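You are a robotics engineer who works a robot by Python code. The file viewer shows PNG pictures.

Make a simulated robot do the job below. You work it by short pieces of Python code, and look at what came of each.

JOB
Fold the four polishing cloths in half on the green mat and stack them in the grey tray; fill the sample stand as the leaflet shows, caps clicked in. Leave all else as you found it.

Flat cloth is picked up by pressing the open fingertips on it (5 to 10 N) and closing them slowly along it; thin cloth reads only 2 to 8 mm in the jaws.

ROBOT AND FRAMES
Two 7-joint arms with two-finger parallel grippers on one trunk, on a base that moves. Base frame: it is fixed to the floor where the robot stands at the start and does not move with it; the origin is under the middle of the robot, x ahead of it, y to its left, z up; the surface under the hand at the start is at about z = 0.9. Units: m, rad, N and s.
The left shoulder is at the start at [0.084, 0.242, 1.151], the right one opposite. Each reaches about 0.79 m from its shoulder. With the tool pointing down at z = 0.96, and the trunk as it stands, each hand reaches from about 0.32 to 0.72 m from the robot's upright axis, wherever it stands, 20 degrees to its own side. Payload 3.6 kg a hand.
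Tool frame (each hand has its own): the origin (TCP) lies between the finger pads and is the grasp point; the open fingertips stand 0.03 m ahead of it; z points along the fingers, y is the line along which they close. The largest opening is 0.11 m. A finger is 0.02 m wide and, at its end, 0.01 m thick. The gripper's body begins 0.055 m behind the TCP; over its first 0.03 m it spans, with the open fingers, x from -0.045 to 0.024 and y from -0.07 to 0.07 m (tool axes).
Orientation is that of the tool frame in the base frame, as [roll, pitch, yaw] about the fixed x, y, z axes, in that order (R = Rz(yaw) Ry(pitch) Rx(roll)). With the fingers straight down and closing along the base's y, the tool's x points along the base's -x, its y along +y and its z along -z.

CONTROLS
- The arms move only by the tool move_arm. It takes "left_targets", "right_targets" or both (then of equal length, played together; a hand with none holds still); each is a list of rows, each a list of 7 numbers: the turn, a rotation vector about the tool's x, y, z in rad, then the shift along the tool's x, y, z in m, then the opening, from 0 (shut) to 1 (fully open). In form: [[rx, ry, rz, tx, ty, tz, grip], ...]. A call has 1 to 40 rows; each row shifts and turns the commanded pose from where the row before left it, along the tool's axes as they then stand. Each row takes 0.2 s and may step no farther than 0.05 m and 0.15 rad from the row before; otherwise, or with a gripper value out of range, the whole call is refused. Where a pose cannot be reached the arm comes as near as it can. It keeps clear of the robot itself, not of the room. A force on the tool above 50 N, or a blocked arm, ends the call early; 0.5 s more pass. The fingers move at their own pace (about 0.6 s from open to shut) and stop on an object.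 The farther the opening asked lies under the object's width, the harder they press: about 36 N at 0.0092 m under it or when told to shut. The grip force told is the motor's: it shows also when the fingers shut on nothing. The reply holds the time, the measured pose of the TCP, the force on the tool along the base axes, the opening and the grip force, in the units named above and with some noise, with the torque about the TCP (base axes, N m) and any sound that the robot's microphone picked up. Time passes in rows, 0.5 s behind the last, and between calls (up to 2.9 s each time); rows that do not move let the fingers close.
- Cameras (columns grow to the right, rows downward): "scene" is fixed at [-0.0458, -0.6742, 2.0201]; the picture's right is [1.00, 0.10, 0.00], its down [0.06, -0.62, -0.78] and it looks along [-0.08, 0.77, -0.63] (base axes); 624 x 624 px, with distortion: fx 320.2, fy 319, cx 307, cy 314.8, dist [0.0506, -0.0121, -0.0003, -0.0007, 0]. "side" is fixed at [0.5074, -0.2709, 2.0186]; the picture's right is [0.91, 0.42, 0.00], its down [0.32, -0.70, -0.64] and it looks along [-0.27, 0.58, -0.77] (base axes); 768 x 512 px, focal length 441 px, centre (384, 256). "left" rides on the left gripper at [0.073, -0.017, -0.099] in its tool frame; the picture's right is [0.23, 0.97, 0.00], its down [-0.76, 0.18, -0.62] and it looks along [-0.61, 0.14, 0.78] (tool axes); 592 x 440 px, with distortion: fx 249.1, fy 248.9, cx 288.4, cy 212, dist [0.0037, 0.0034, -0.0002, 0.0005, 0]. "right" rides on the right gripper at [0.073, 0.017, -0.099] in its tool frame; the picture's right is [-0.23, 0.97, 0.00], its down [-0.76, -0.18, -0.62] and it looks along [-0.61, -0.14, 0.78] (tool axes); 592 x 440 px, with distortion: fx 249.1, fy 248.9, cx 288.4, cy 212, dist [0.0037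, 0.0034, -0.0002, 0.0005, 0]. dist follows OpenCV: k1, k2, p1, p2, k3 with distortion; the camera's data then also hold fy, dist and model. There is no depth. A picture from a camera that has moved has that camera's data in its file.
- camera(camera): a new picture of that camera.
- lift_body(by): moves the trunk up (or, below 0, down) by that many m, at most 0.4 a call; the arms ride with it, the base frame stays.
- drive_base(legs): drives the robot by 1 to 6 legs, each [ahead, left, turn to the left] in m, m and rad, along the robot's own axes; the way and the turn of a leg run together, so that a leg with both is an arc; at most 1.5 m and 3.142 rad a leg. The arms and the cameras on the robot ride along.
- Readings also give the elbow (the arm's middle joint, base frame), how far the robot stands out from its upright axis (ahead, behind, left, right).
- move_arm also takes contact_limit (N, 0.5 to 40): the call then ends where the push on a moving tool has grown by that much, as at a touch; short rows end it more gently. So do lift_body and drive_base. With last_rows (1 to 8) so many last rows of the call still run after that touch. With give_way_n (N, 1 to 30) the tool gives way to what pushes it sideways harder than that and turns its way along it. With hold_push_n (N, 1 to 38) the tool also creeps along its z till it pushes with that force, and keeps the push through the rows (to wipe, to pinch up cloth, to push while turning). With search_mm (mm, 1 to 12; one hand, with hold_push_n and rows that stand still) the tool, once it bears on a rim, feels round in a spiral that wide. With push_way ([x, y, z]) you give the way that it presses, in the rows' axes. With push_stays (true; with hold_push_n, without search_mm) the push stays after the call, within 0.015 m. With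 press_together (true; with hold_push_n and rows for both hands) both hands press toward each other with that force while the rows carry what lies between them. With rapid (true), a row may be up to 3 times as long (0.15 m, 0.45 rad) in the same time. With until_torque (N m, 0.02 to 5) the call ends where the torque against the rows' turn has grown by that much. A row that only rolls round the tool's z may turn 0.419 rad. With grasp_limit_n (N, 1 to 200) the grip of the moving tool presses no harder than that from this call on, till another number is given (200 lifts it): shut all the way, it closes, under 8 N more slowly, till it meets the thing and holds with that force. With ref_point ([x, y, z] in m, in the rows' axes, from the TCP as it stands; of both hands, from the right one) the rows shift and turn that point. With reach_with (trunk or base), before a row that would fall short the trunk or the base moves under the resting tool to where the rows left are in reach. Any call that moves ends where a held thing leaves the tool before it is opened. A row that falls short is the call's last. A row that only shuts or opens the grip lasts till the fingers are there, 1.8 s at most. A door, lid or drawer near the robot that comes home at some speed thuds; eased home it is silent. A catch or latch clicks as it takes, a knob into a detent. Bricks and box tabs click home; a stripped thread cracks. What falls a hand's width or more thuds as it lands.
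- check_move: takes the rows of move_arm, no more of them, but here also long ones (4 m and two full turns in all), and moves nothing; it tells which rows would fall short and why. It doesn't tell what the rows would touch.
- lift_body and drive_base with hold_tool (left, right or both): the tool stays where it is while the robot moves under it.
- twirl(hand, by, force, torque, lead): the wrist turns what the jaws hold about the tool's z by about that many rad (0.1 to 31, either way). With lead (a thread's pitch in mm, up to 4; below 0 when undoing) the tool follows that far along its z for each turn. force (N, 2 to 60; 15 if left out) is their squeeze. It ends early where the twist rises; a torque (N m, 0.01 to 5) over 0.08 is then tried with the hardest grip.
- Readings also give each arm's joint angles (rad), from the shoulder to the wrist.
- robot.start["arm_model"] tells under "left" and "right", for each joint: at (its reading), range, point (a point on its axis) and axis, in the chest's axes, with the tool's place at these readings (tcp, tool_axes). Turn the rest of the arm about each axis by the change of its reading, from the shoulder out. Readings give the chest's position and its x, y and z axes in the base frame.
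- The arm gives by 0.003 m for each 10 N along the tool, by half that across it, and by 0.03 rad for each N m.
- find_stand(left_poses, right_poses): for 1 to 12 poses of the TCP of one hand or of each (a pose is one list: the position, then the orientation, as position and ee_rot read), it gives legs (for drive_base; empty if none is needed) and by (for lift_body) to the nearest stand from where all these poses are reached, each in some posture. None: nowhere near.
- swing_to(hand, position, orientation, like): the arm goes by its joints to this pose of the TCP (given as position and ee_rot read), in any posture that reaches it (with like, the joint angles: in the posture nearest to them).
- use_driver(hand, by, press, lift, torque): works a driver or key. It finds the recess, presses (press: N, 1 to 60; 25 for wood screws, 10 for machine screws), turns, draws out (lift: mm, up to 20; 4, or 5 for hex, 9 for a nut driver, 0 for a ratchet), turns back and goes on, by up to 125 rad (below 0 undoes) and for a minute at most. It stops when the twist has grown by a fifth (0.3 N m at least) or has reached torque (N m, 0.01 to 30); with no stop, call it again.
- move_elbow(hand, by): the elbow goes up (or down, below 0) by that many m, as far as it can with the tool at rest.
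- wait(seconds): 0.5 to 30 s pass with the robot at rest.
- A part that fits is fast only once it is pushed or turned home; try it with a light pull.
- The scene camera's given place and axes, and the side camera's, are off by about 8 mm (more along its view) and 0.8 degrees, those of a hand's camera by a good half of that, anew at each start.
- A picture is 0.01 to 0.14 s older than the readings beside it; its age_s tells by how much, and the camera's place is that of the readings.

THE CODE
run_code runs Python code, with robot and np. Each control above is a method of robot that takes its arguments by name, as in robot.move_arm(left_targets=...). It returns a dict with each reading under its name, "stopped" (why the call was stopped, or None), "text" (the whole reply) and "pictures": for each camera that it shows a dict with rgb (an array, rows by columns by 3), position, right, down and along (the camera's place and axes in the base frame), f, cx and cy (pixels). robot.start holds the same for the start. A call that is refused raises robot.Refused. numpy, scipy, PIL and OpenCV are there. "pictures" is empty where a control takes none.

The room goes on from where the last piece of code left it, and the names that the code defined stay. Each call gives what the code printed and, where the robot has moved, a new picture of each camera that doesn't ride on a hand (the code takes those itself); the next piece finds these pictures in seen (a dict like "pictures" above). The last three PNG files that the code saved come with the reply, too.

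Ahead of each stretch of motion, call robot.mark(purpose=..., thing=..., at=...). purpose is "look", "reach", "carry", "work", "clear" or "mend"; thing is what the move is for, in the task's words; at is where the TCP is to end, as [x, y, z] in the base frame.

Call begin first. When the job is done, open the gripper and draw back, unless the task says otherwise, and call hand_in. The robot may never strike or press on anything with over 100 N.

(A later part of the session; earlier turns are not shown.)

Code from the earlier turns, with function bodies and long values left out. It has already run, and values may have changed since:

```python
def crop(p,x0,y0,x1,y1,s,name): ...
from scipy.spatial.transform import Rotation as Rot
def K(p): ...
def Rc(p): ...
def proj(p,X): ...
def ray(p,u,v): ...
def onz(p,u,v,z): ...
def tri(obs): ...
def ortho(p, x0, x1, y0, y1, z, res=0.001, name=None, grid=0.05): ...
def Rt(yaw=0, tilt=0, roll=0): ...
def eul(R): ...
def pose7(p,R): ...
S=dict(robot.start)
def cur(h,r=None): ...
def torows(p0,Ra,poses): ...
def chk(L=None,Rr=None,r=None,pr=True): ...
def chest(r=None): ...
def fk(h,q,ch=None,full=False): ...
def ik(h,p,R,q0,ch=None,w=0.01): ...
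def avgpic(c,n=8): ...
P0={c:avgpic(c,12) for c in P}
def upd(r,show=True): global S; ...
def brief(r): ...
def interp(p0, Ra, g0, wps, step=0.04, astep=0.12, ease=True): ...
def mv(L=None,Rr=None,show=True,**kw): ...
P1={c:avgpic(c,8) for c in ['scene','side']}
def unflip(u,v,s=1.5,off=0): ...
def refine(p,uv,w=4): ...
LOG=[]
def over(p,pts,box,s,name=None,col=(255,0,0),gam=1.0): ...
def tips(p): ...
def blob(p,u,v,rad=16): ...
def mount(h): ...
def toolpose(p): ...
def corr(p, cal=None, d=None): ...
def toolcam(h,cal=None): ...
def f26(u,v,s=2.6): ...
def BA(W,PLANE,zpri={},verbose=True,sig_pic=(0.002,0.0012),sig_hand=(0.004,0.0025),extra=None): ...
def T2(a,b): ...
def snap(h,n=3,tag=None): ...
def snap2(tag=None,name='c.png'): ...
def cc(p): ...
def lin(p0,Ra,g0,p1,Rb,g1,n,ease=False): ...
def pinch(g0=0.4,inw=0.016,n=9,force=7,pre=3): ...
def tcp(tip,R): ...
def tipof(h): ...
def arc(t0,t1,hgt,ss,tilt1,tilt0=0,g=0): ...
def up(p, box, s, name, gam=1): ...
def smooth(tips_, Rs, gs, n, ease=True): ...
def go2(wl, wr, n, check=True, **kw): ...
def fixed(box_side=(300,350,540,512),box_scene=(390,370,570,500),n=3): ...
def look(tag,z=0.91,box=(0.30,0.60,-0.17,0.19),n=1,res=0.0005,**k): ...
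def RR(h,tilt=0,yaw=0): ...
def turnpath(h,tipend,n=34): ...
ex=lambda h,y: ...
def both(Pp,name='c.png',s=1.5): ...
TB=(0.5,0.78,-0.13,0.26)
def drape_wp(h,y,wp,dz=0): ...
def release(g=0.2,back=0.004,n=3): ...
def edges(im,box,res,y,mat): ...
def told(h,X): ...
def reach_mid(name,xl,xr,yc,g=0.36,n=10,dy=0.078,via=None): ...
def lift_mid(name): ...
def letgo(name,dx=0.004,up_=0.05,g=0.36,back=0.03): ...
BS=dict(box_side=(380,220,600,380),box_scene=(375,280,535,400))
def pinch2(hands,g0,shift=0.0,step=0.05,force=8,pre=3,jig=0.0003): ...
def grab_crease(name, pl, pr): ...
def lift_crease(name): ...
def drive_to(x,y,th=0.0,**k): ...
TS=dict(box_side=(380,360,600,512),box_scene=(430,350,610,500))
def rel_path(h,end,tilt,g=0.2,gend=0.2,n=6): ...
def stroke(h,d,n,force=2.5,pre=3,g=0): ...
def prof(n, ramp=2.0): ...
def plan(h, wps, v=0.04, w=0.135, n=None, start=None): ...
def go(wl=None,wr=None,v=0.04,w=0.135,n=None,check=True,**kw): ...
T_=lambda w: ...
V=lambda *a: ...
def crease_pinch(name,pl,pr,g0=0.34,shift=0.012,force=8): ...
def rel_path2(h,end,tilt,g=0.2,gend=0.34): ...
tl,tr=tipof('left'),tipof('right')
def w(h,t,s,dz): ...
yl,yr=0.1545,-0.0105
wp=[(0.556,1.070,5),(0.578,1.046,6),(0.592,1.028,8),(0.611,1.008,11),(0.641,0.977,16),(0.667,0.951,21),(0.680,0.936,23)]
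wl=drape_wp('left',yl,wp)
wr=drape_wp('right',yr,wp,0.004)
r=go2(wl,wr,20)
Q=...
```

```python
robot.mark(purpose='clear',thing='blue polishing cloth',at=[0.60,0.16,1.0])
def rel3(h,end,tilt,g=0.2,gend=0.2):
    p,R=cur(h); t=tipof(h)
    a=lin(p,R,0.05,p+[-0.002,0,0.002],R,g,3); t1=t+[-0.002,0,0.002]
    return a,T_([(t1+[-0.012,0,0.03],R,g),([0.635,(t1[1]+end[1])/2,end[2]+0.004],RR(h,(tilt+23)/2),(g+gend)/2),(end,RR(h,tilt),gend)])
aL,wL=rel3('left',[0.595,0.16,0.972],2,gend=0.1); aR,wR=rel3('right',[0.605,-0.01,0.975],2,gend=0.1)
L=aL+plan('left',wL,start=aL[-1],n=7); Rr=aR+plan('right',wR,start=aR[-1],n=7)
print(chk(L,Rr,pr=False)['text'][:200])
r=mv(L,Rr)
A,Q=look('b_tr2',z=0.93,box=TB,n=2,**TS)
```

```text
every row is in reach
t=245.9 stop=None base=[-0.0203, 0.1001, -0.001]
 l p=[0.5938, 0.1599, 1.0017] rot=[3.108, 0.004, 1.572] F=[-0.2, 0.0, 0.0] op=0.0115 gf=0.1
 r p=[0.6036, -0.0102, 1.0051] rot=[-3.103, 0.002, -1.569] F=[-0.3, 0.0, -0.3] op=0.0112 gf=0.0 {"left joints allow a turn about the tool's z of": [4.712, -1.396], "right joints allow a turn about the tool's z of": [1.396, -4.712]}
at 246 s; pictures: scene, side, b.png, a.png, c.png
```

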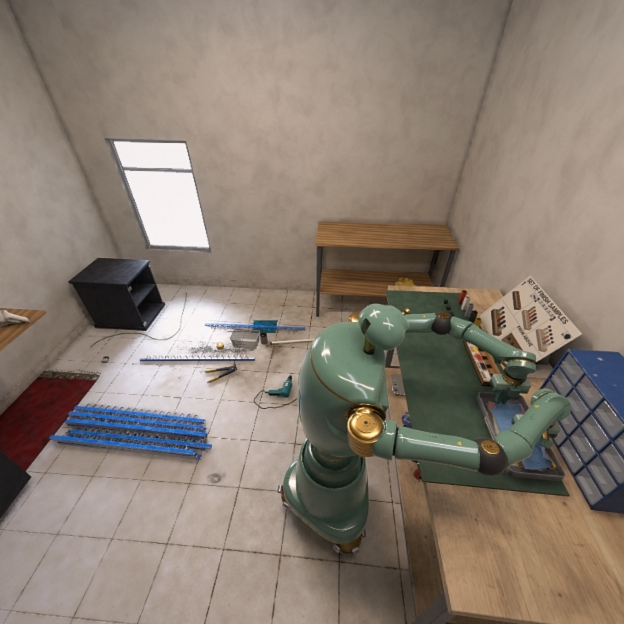

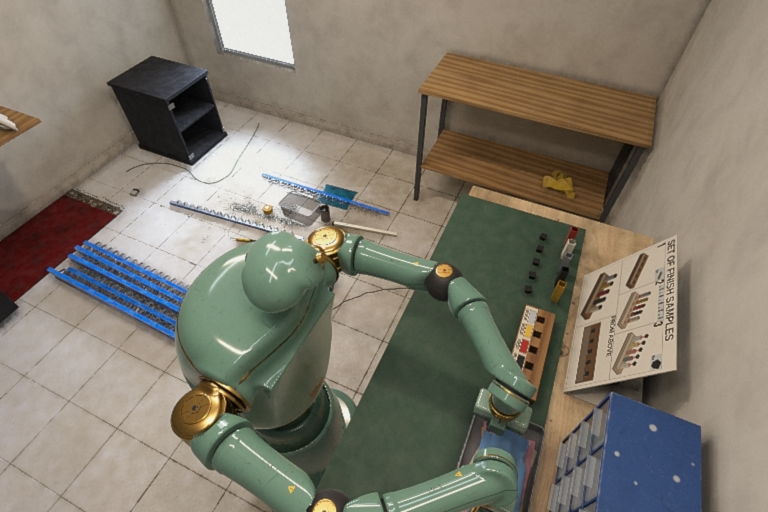

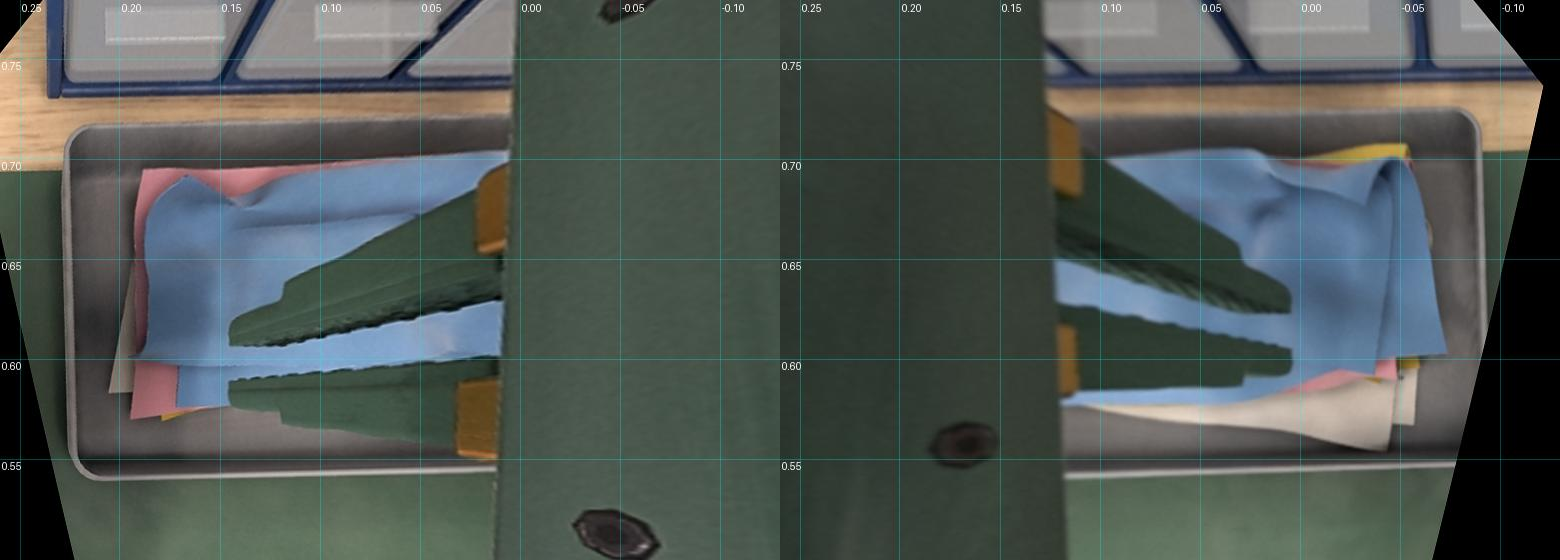

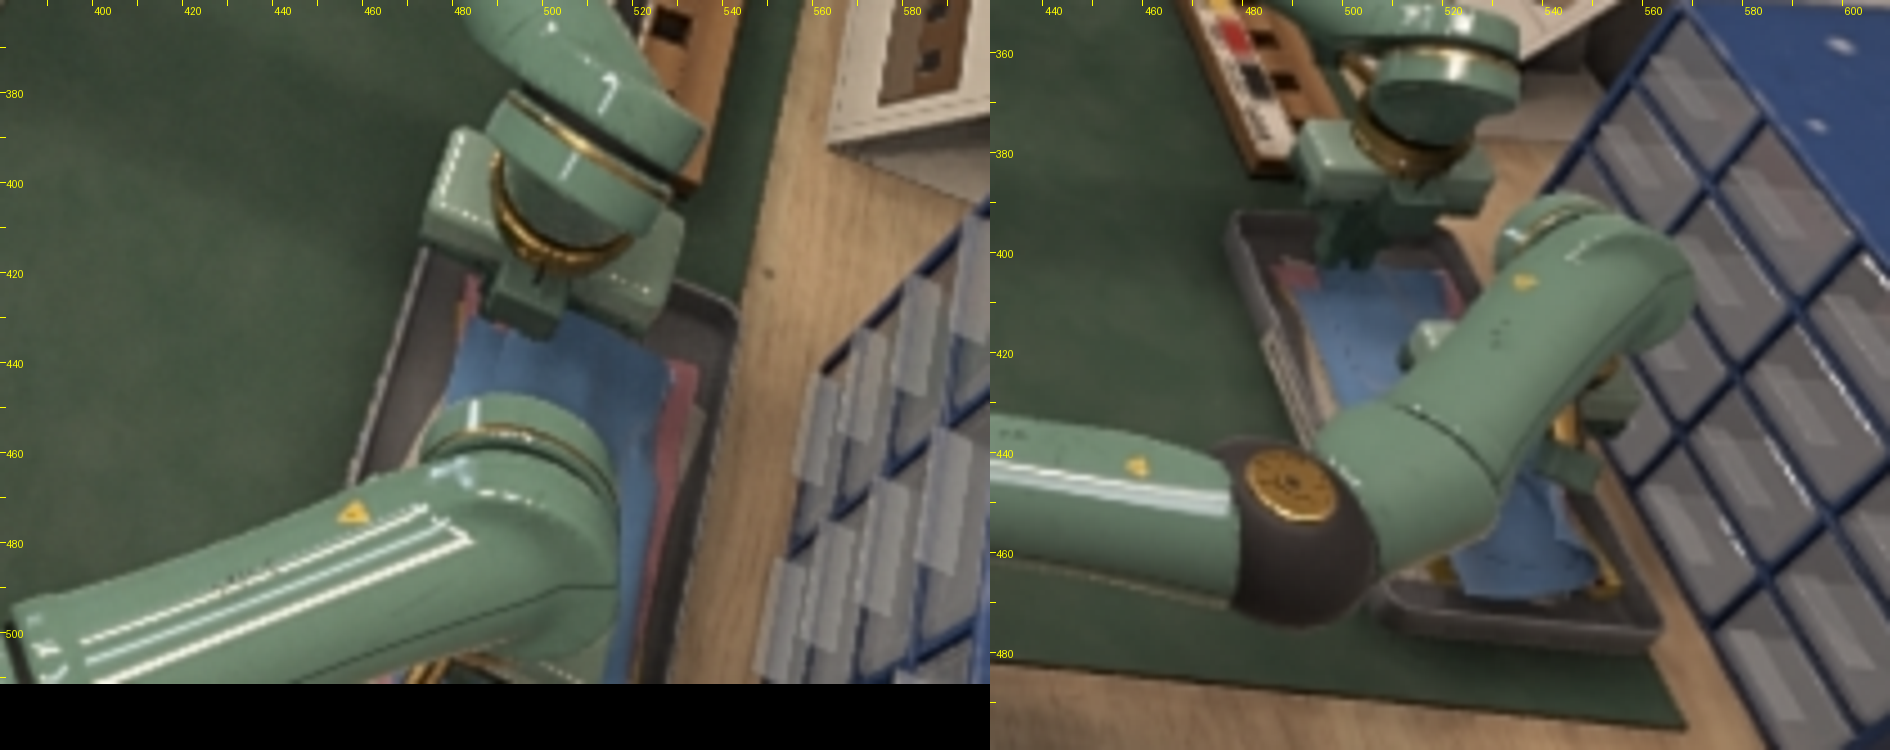

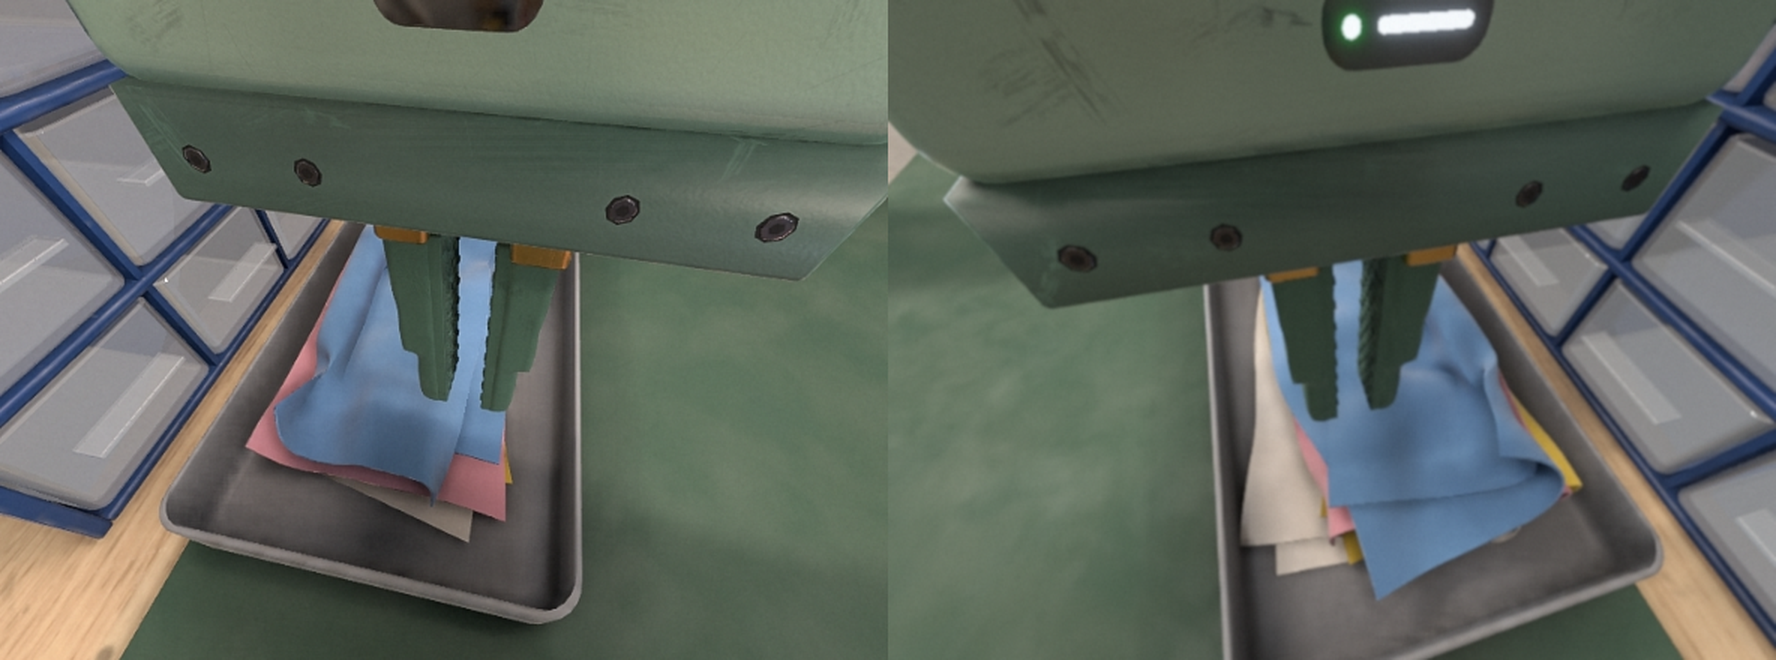

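```python
robot.mark(purpose='mend',thing='blue polishing cloth',at=[0.617,-0.028,0.96])
r=go([(V(0.586,0.160,0.975),RR('left'),0),(V(0.5853,0.160,0.959),RR('left'),0)],[(V(0.613,0.003,0.985),RR('right',1),0),(V(0.615,0.006,0.968),RR('right',1),0)],v=0.015)
pR,RR_=cur('right'); s=RR_.T@(V(0.002,-0.033,0)/8)
r=upd(robot.move_arm(left_targets=[[0]*7]*14,right_targets=[[0]*7]*6+[[0,0,0,*map(float,s),0]]*8,hold_push_n=3))
A,Q=look('b_tr3',z=0.928,box=TB,n=2,**TS)
```

```text
t=247.3 stop=None base=[-0.0203, 0.1001, -0.001]
 l p=[0.5859, 0.16, 0.959] rot=[3.142, 0.0, 1.573] F=[-0.2, 0.1, 0.2] op=0.0 gf=28.0
 r p=[0.6146, 0.0061, 0.9674] rot=[-3.121, 0.002, -1.574] F=[-0.3, -0.1, 0.1] op=0.0 gf=27.0 {"left joints allow a turn about the tool's z of": [4.887, -1.222], "right joints allow a turn about the tool's z of": [1.396, -4.712]}
t=250.7 stop=None base=[-0.0203, 0.1001, -0.001]
 l p=[0.5858, 0.1602, 0.9486] rot=[3.14, 0.0, 1.573] F=[-0.1, -0.6, 2.4] op=0.0 gf=28.0
 r p=[0.6172, -0.0269, 0.9552] rot=[-3.119, 0.004, -1.574] F=[-0.5, 0.3, 0.7] op=0.0 gf=26.9 {"left joints allow a turn about the tool's z of": [4.887, -1.222], "right joints allow a turn about the tool's z of": [1.396, -4.712]}
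at 251 s; pictures: scene, side, b.png, a.png, c.png
```

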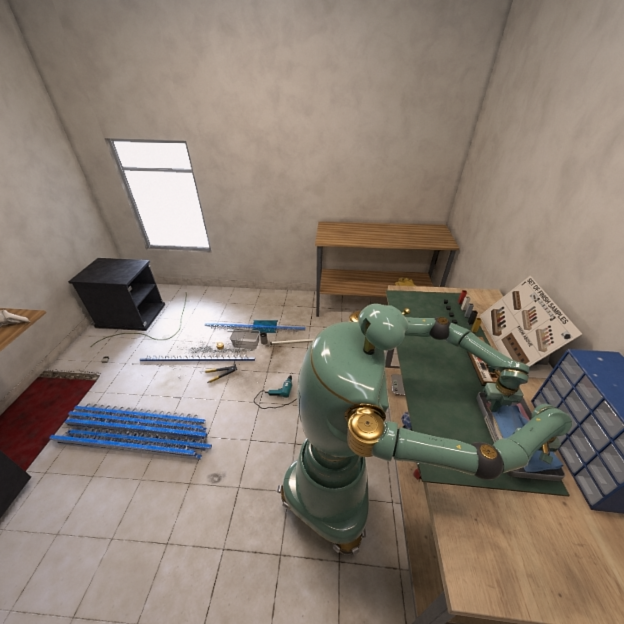

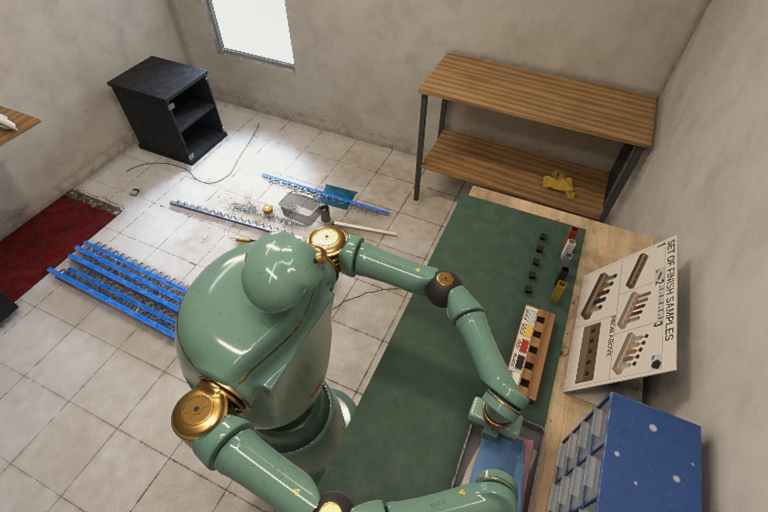

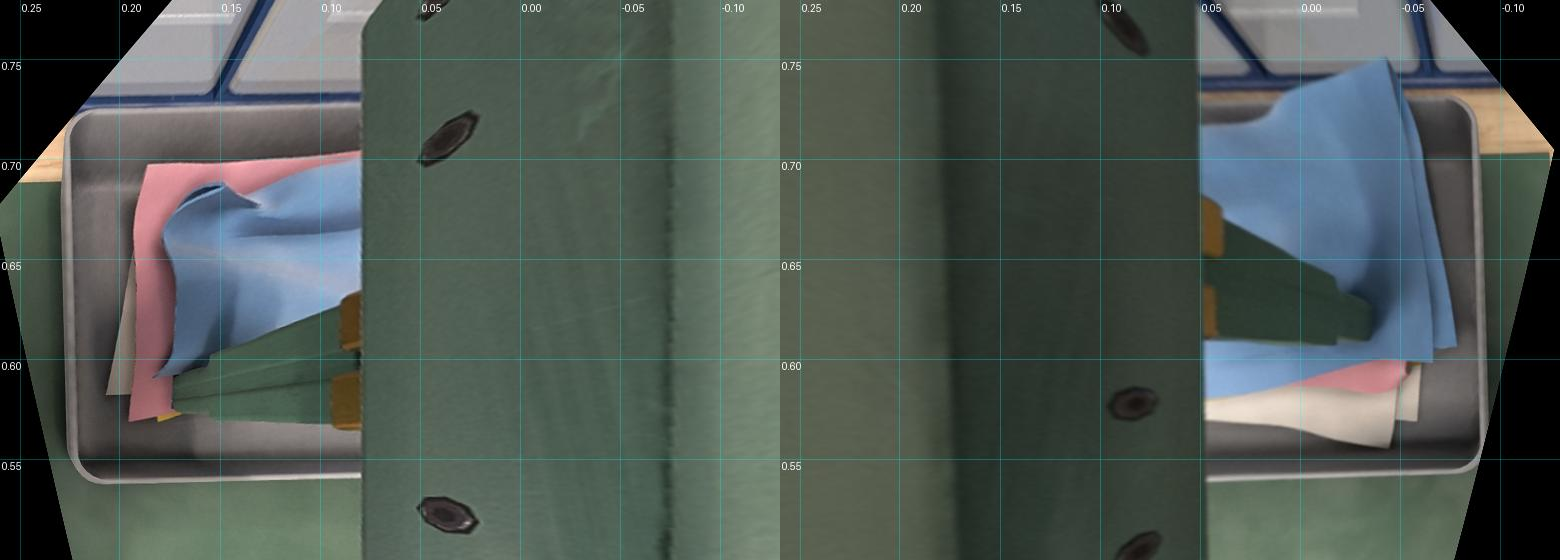

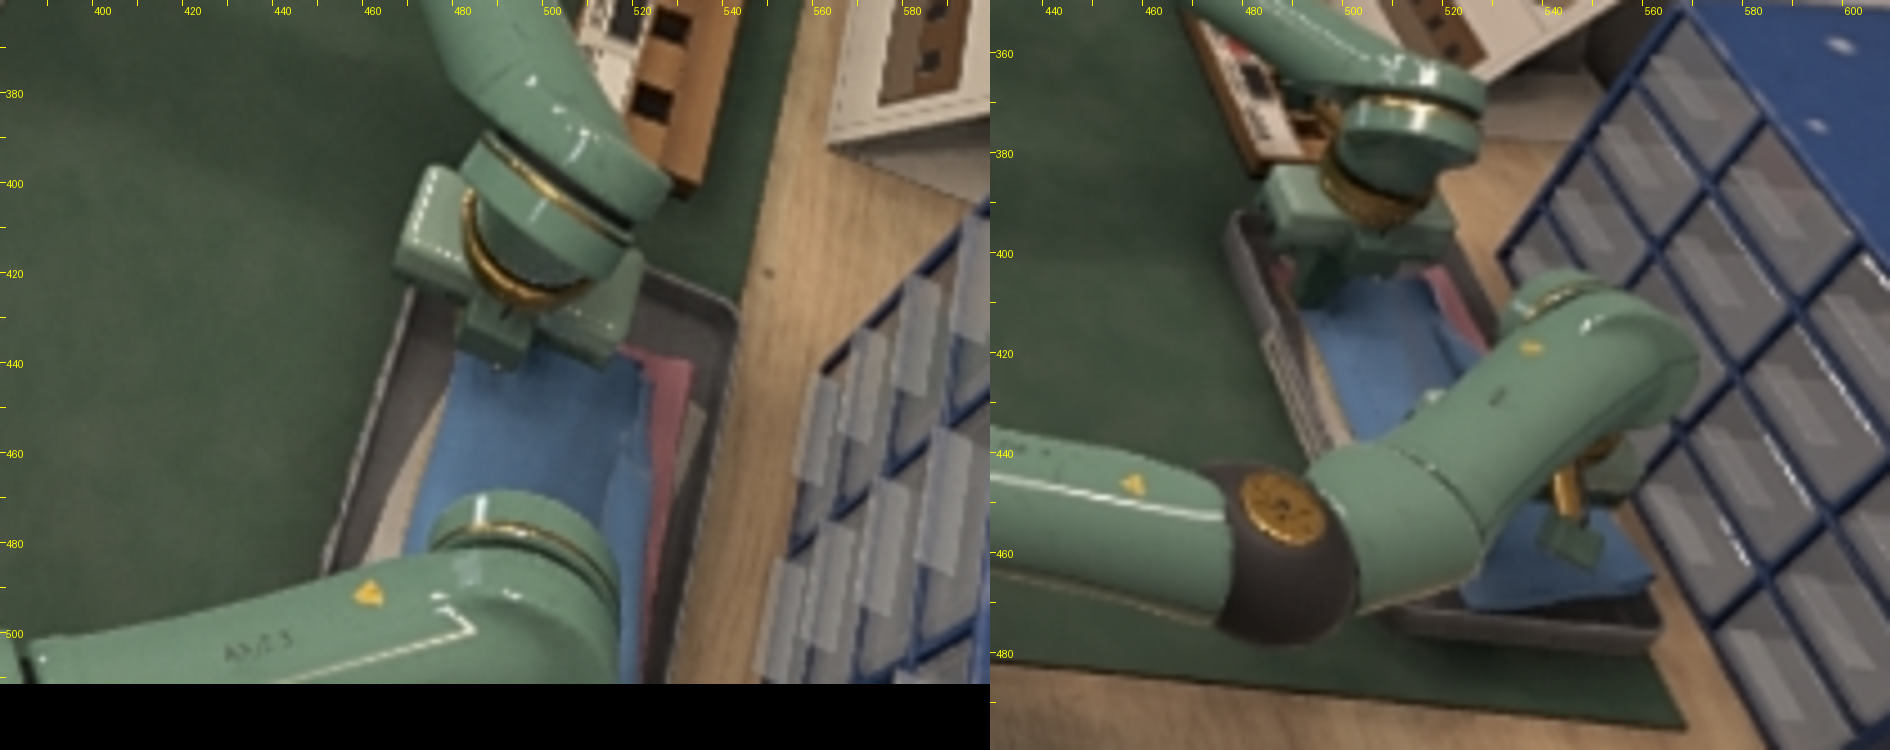

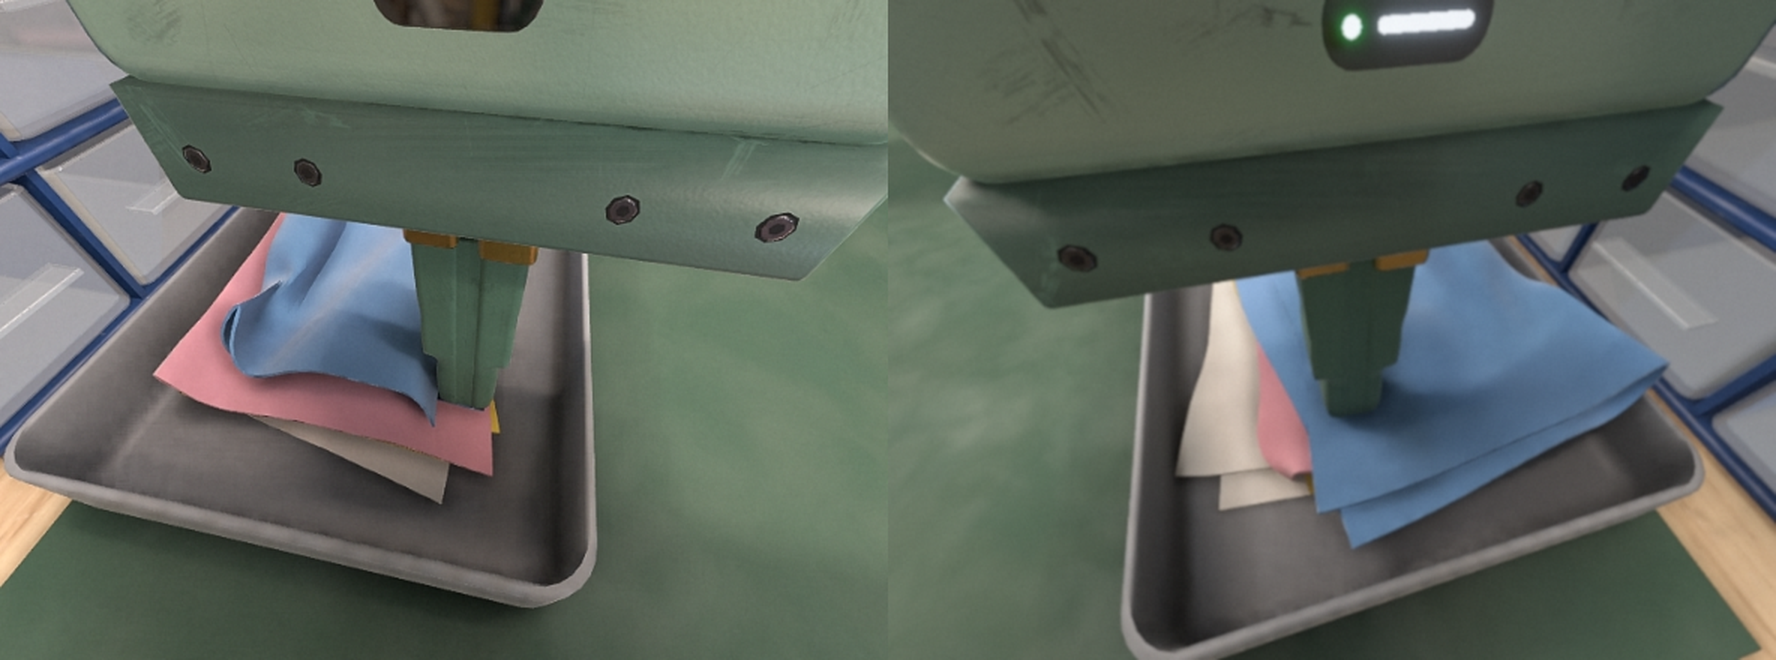

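```python
sc=corr(Q['scene']); rc=cc(A['right'])
print(tri([(rc,*unflip(1666,365,off=888)),(sc,562.5,465.1)]))
print('bottom corner',tri([(rc,*unflip(1354,547,off=888)),(sc,430+(1468-990)/5-.5,350+609/5-.5)]))
print('top corner',tri([(rc,*unflip(1318,512,off=888)),(sc,430+(1460-990)/5-.5,350+592/5-.5)]))
over(Q['scene'],[],(505,440,575,490),14,'a.png',gam=.7)
ortho(rc,0.54,0.76,-0.11,0.05,0.922,0.0003,'b.png',0.01); over(A['right'],[],(40,20,430,280),3.5,'c.png',gam=.8)
```

```text
(array([ 0.71907995, -0.05613289,  0.95113702]), [array([-0. , -4.6]), array([ 0.1, -0.7])])
bottom corner (array([ 0.60893177, -0.07748966,  0.91994047]), [array([-1.3, -1.2]), array([-0.2, -0.2])])
top corner (array([ 0.60077466, -0.07021958,  0.93175719]), [array([-4.6, -6.4]), array([-0.8, -1. ])])
at 251 s; pictures: a.png, b.png, c.png
```

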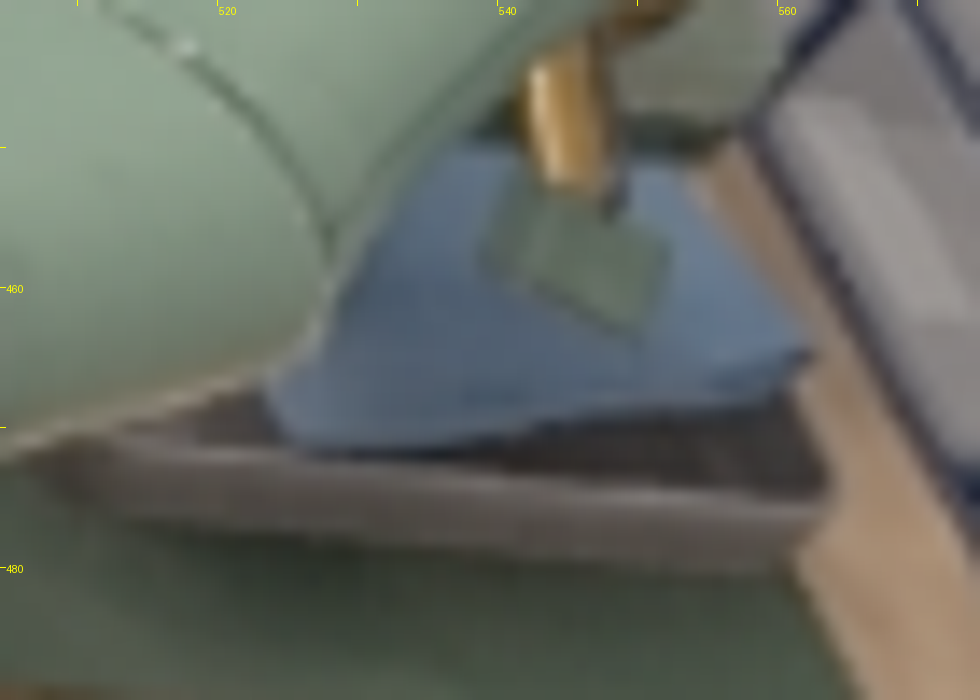

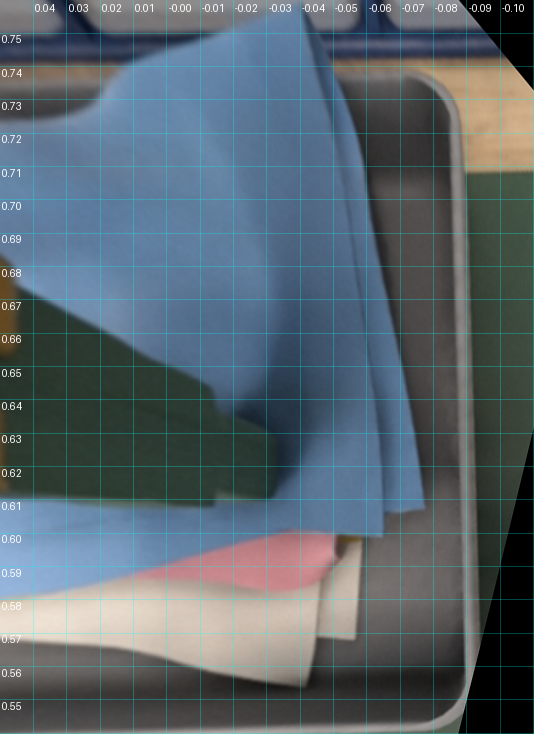

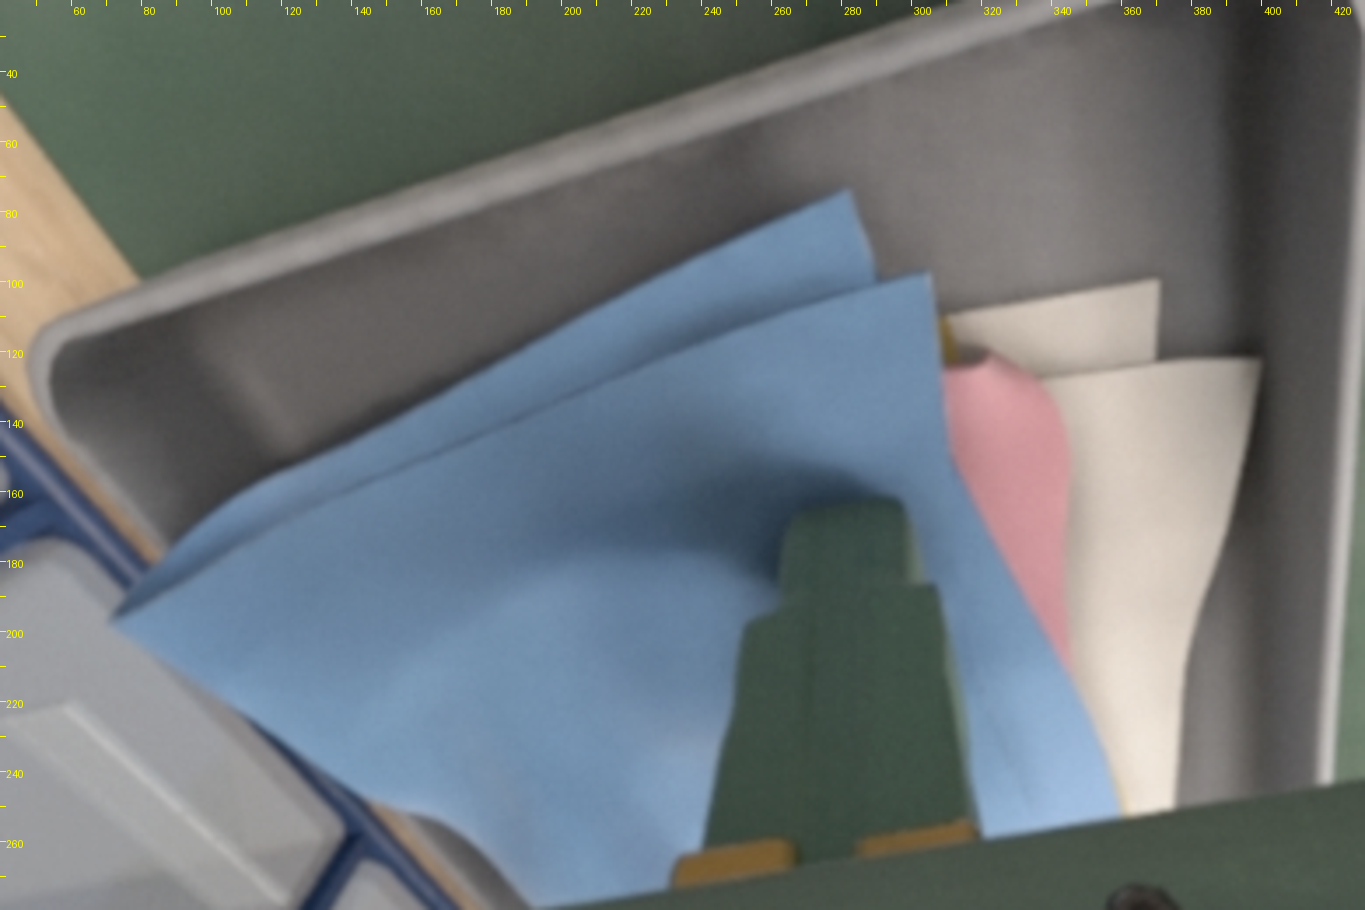

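```python
for name,R in (('RR',RR('left',0,1.3)),('fwd',Rt(181.3)),('back',Rt(1.3))):
    poses=[[x,y,z,*eul(R)] for x,y,z in[(0.649,0.876,0.975),(0.649,0.876,1.08),(0.636,0.324,0.975),(0.636,0.324,1.05),(0.57,0.875,0.94)]]
    poses=[[float(a) for a in p] for p in poses]
    try: print(name,robot.find_stand(left_poses=poses)['text'])
    except Exception as e: print(name,e)
print(robot.start['arm_model']['left'])
```

```text
RR legs: [[0.075, 0.3, 0.0], [0.0, 0.0, -0.524]]
by: 0.0
fwd legs: [[0.075, 0.3, 0.0], [0.0, 0.0, -0.524]]
by: 0.0
back legs: [[0.075, 0.3, 0.0], [0.0, 0.0, -0.524]]
by: 0.0
{'at': [1.93173, 0.59097, 1.18298, 1.9984, 0.54402, 2.18882, -0.26581], 'range': [[-1.15192, 2.96706], [-0.40143, 2.56563], [-2.56563, 2.56563], [0.03491, 2.51327], [-2.86234, 2.86234], [-2.86234, 2.86234], [-3.00197, 3.00197]], 'point': [[0.0194, 0.1734, 0.0002], [0.0194, 0.2415, 0.0002], [0.0921, 0.2936, 0.0277], [0.2438, 0.4377, 0.0969], [0.1756, 0.5049, 0.1099], [0.0028, 0.5967, 0.1166], [0.0123, 0.597, 0.0625]], 'axis': [[0.0, -1.0, -0.0002], [-0.3535, -0.0002, 0.9354], [-0.7768, -0.5571, -0.2937], [-0.1302, -0.3142, 0.9404], [0.8828, -0.4685, -0.0343], [0.1428, -0.8372, 0.5279], [-0.1737, -0.006, 0.9848]], 'slides': [False, False, False, False, False, False, False], 'tcp': [0.0358, 0.5978, -0.0705], 'tool_axes': [[-0.9848, -0.0058, -0.1737], [-0.0067, 1.0, 0.0049], [0.1737, 0.006, -0.9848]]}
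at 251 s; pictures: scene, side
```

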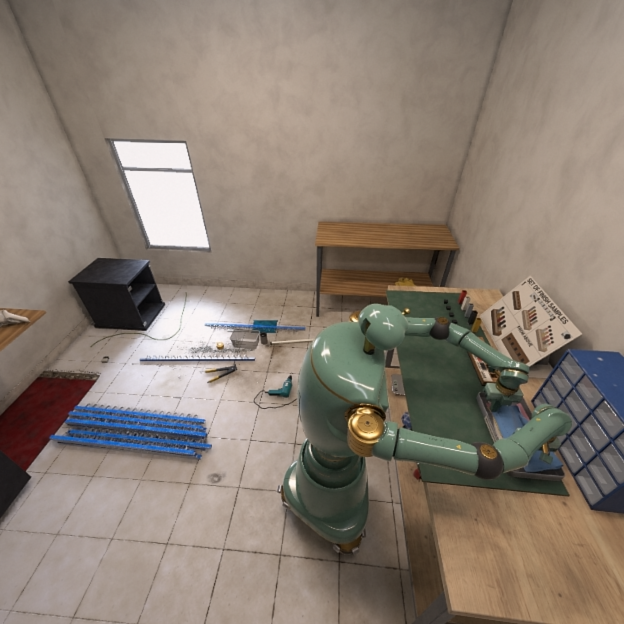

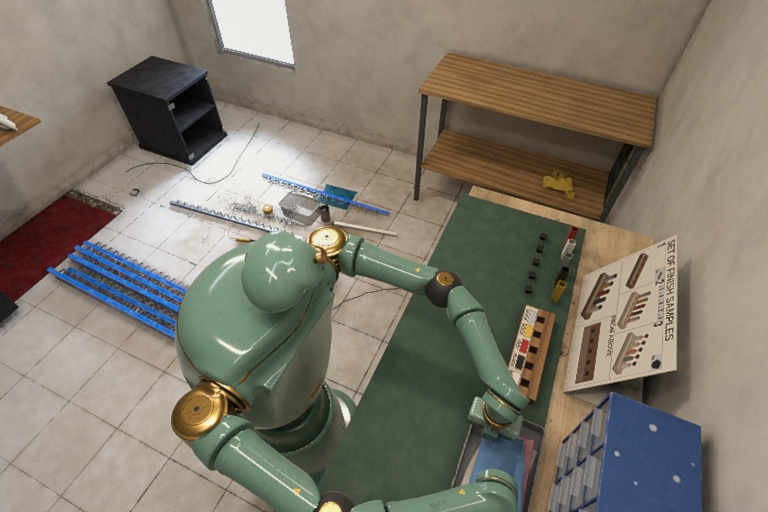

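```python
bx,by,bh=S['robot x, y, heading']; cp,cR=chest(); Rz=lambda a:Rot.from_euler('z',a).as_matrix()
cp0=Rz(-bh)@(cp-[bx,by,0]); cR0=Rz(-bh)@cR; print(cp0)
def chest_at(x,y,th,dz=0): return Rz(th)@cp0+[x,y,dz],Rz(th)@cR0
q0=np.array(S['left_joint angles']); print(q0)
PT=[(0.649,0.876,0.975),(0.649,0.876,1.07),(0.636,0.324,0.975),(0.636,0.324,1.05)]
for th in (0,-10,-20,-30):
  for x in (0.0,0.03):
    best=None
    for y in np.arange(0.30,0.48,0.02):
        ch=chest_at(x,y,np.radians(th)); res=[ik('left',np.array(p),RR('left',0,1.3),q0,ch) for p in PT]
        sc_=min(r_[0][3]-100*r_[1] for r_ in res)
        if best is None or sc_>best[0]: best=(sc_,y,[(round(r_[0][3],2),round(r_[1],4)) for r_ in res])
    print(th,x,np.round(best[1],2),best[2])
Q={c:avgpic(c,2) for c in('scene','side')}
over(Q['scene'],[],(260,330,480,620),3.5,'a.png',gam=.7); over(Q['side'],[],(240,150,500,512),3,'b.png',gam=.7)
```

```text
[0.06239887 0.0011624  1.1537    ]
[ 1.761  0.143 -1.635  1.    -2.112  1.841  1.847]
0 0.0 0.38 [(np.float64(0.19), np.float64(0.0135)), (np.float64(0.19), np.float64(0.0204)), (np.float64(0.23), np.float64(0.0195)), (np.float64(0.22), np.float64(0.024))]
0 0.03 0.38 [(np.float64(0.53), np.float64(0.0)), (np.float64(0.2), np.float64(0.0011)), (np.float64(0.28), np.float64(0.0011)), (np.float64(0.27), np.float64(0.0056))]
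-10 0.0 0.4 [(np.float64(0.7), np.float64(0.0)), (np.float64(0.54), np.float64(0.0)), (np.float64(0.51), np.float64(0.0)), (np.float64(0.3), np.float64(0.0001))]
-10 0.03 0.38 [(np.float64(0.9), np.float64(0.0)), (np.float64(0.79), np.float64(0.0)), (np.float64(0.96), np.float64(0.0)), (np.float64(0.89), np.float64(0.0))]
-20 0.0 0.42 [(np.float64(1.02), np.float64(0.0)), (np.float64(0.92), np.float64(0.0)), (np.float64(0.94), np.float64(0.0)), (np.float64(0.88), np.float64(0.0))]
-20 0.03 0.42 [(np.float64(1.21), np.float64(0.0)), (np.float64(1.14), np.float64(0.0)), (np.float64(1.15), np.float64(0.0)), (np.float64(1.09), np.float64(0.0))]
-30 0.0 0.44 [(np.float64(1.19), np.float64(0.0)), (np.float64(1.11), np.float64(0.0)), (np.float64(1.2), np.float64(0.0)), (np.float64(1.15), np.float64(0.0))]
-30 0.03 0.44 [(np.float64(1.36), np.float64(0.0)), (np.float64(1.29), np.float64(0.0)), (np.float64(1.36), np.float64(0.0)), (np.float64(1.31), np.float64(0.0))]
at 251 s; pictures: a.png, b.png
```

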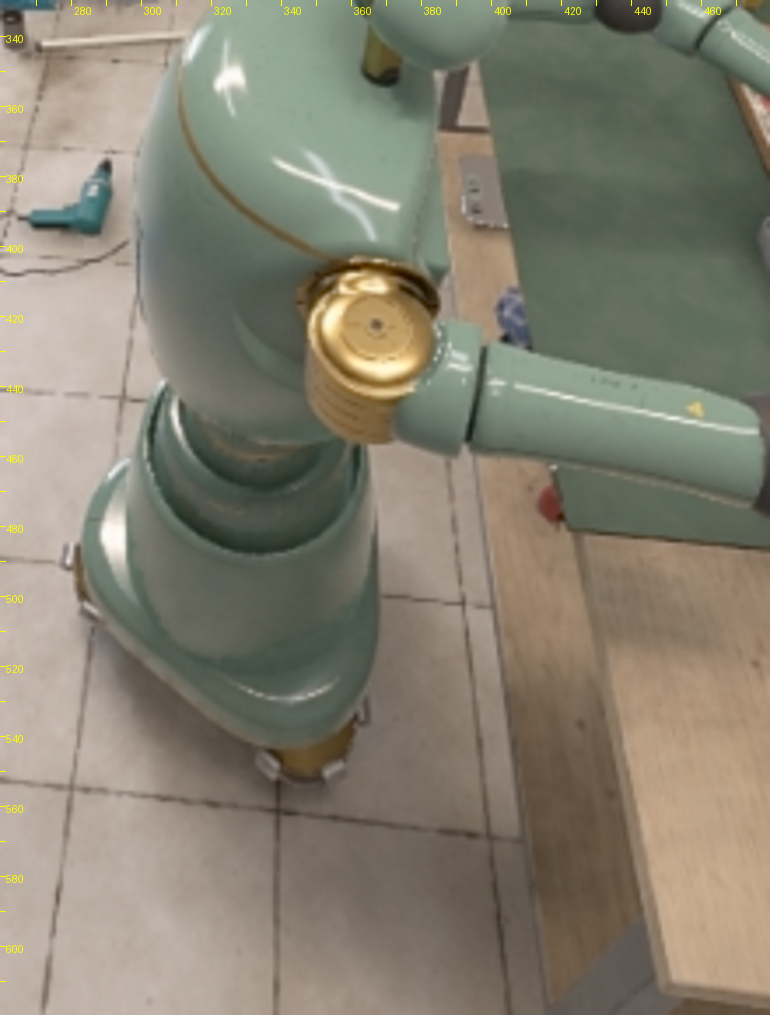

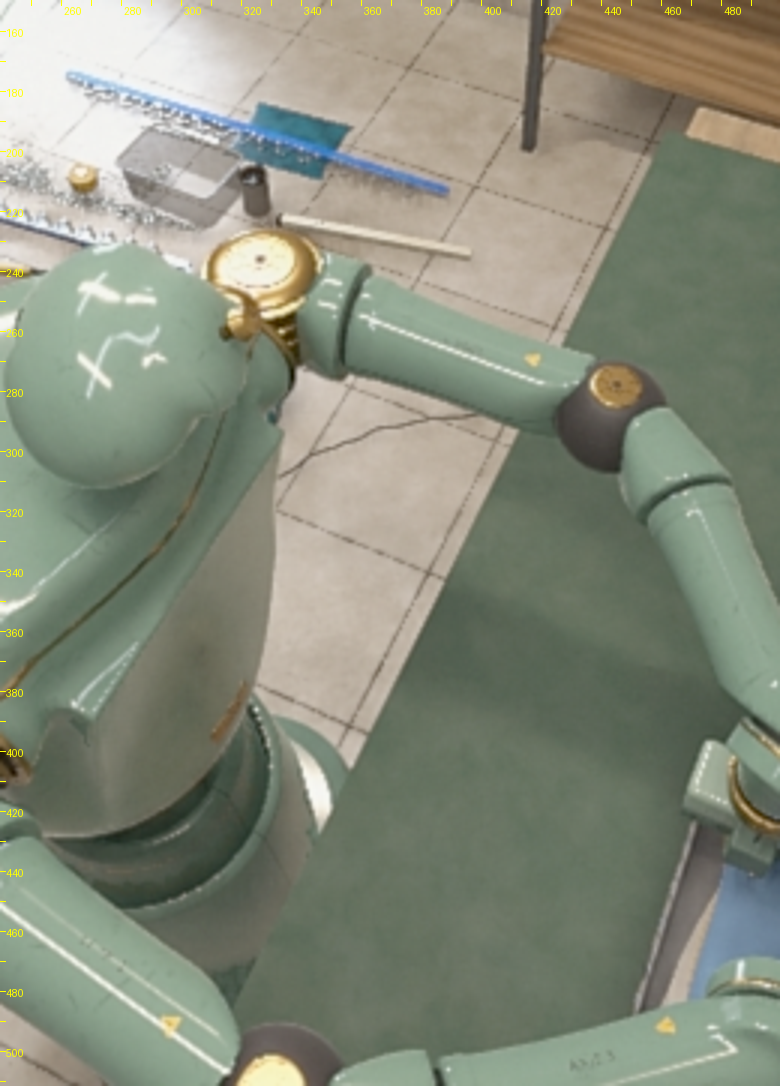

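```python
Q['scene']['h']='scene'; sc=corr(Q['scene'])
for z in (0.1,0.15,0.2,0.25,0.3): print(z,[np.round(onz(sc,u,v,z)[:2],3) for u,v in[(383,368),(393,460),(406,560),(412,600)]])
for n_,u,v,z in[('wheel front',362,532,0.07),('wheel r',345,551,0.07),('wheel l',332,547,0.07),('rear',276,488,0.07),('rear',281,505,0.07),('skirt',365,510,0.2)]: print(n_,np.round(onz(sc,u,v,z)[:2]-[bx,by],3))
print(onz(sc,422,481,0.907),onz(sc,449,612,0.905),onz(sc,400,370,0.907))
over(P1['scene'] if 'scene' in P1 else P0['scene'],[],(330,290,470,450),5,'a.png',gam=.7)
last=[p for p in LOG if p['tag']=='b_up']; 
```

```text
0.1 [array([0.345, 1.075]), array([0.349, 0.341]), array([ 0.361, -0.144]), array([ 0.368, -0.286])]
0.15 [array([0.334, 1.03 ]), array([0.339, 0.314]), array([ 0.35 , -0.158]), array([ 0.357, -0.296])]
0.2 [array([0.324, 0.984]), array([0.329, 0.288]), array([ 0.34 , -0.171]), array([ 0.346, -0.306])]
0.25 [array([0.314, 0.938]), array([0.318, 0.261]), array([ 0.329, -0.185]), array([ 0.335, -0.316])]
0.3 [array([0.304, 0.893]), array([0.308, 0.235]), array([ 0.319, -0.199]), array([ 0.325, -0.326])]
wheel front [ 0.178 -0.144]
wheel r [ 0.091 -0.235]
wheel l [ 0.026 -0.226]
rear [-0.307  0.018]
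rear [-0.263 -0.066]
skirt [ 0.182 -0.089]
[ 0.27097426 -0.14641687  0.907     ] [ 0.28321581 -0.46059051  0.905     ] [0.2554092  0.33550911 0.907     ]
at 251 s; pictures: a.png
```

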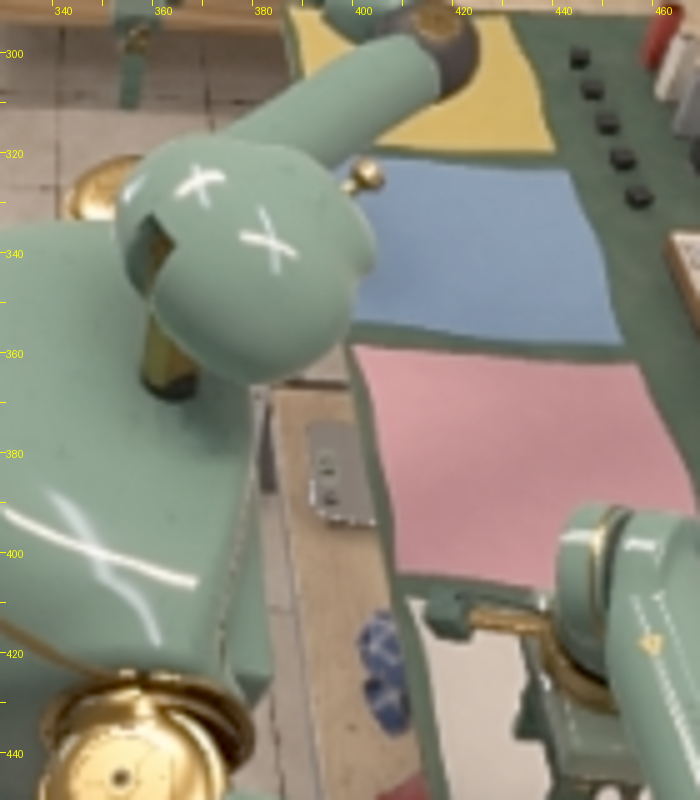

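```python
robot.mark(purpose='clear',thing='blue polishing cloth',at=[0.48,0.41,1.06])
pl,Rl=cur('left'); pr,Rr_=cur('right')
r=go([(pl+[-0.002,0,0.03],Rl,0.0),(V(0.565,0.20,1.035),RR('left',0,4),0.15),(V(0.48,0.41,1.06),RR('left',0,22),0.34)],
     [(pr+[0,0,0.03],Rr_,0.0),(V(0.59,-0.035,1.04),RR('right'),0.15),(V(0.50,-0.05,1.08),RR('right'),0.4)],v=0.035)
if r: A,Q=look('b_tr4',z=0.93,box=TB,n=2,**TS)
```

```text
t=253.6 stop=None base=[-0.0203, 0.1001, -0.001]
 l p=[0.4798, 0.4097, 1.06] rot=[3.138, -0.004, 1.951] F=[0.0, 0.0, 0.0] op=0.0371 gf=0.1
 r p=[0.5008, -0.0487, 1.0798] rot=[3.136, -0.012, -1.573] F=[-0.4, -0.1, 0.4] op=0.0448 gf=0.2 {"left joints allow a turn about the tool's z of": [5.061, -1.396], "right joints allow a turn about the tool's z of": [1.571, -4.887]}
at 254 s; pictures: scene, side, b.png, a.png, c.png
```

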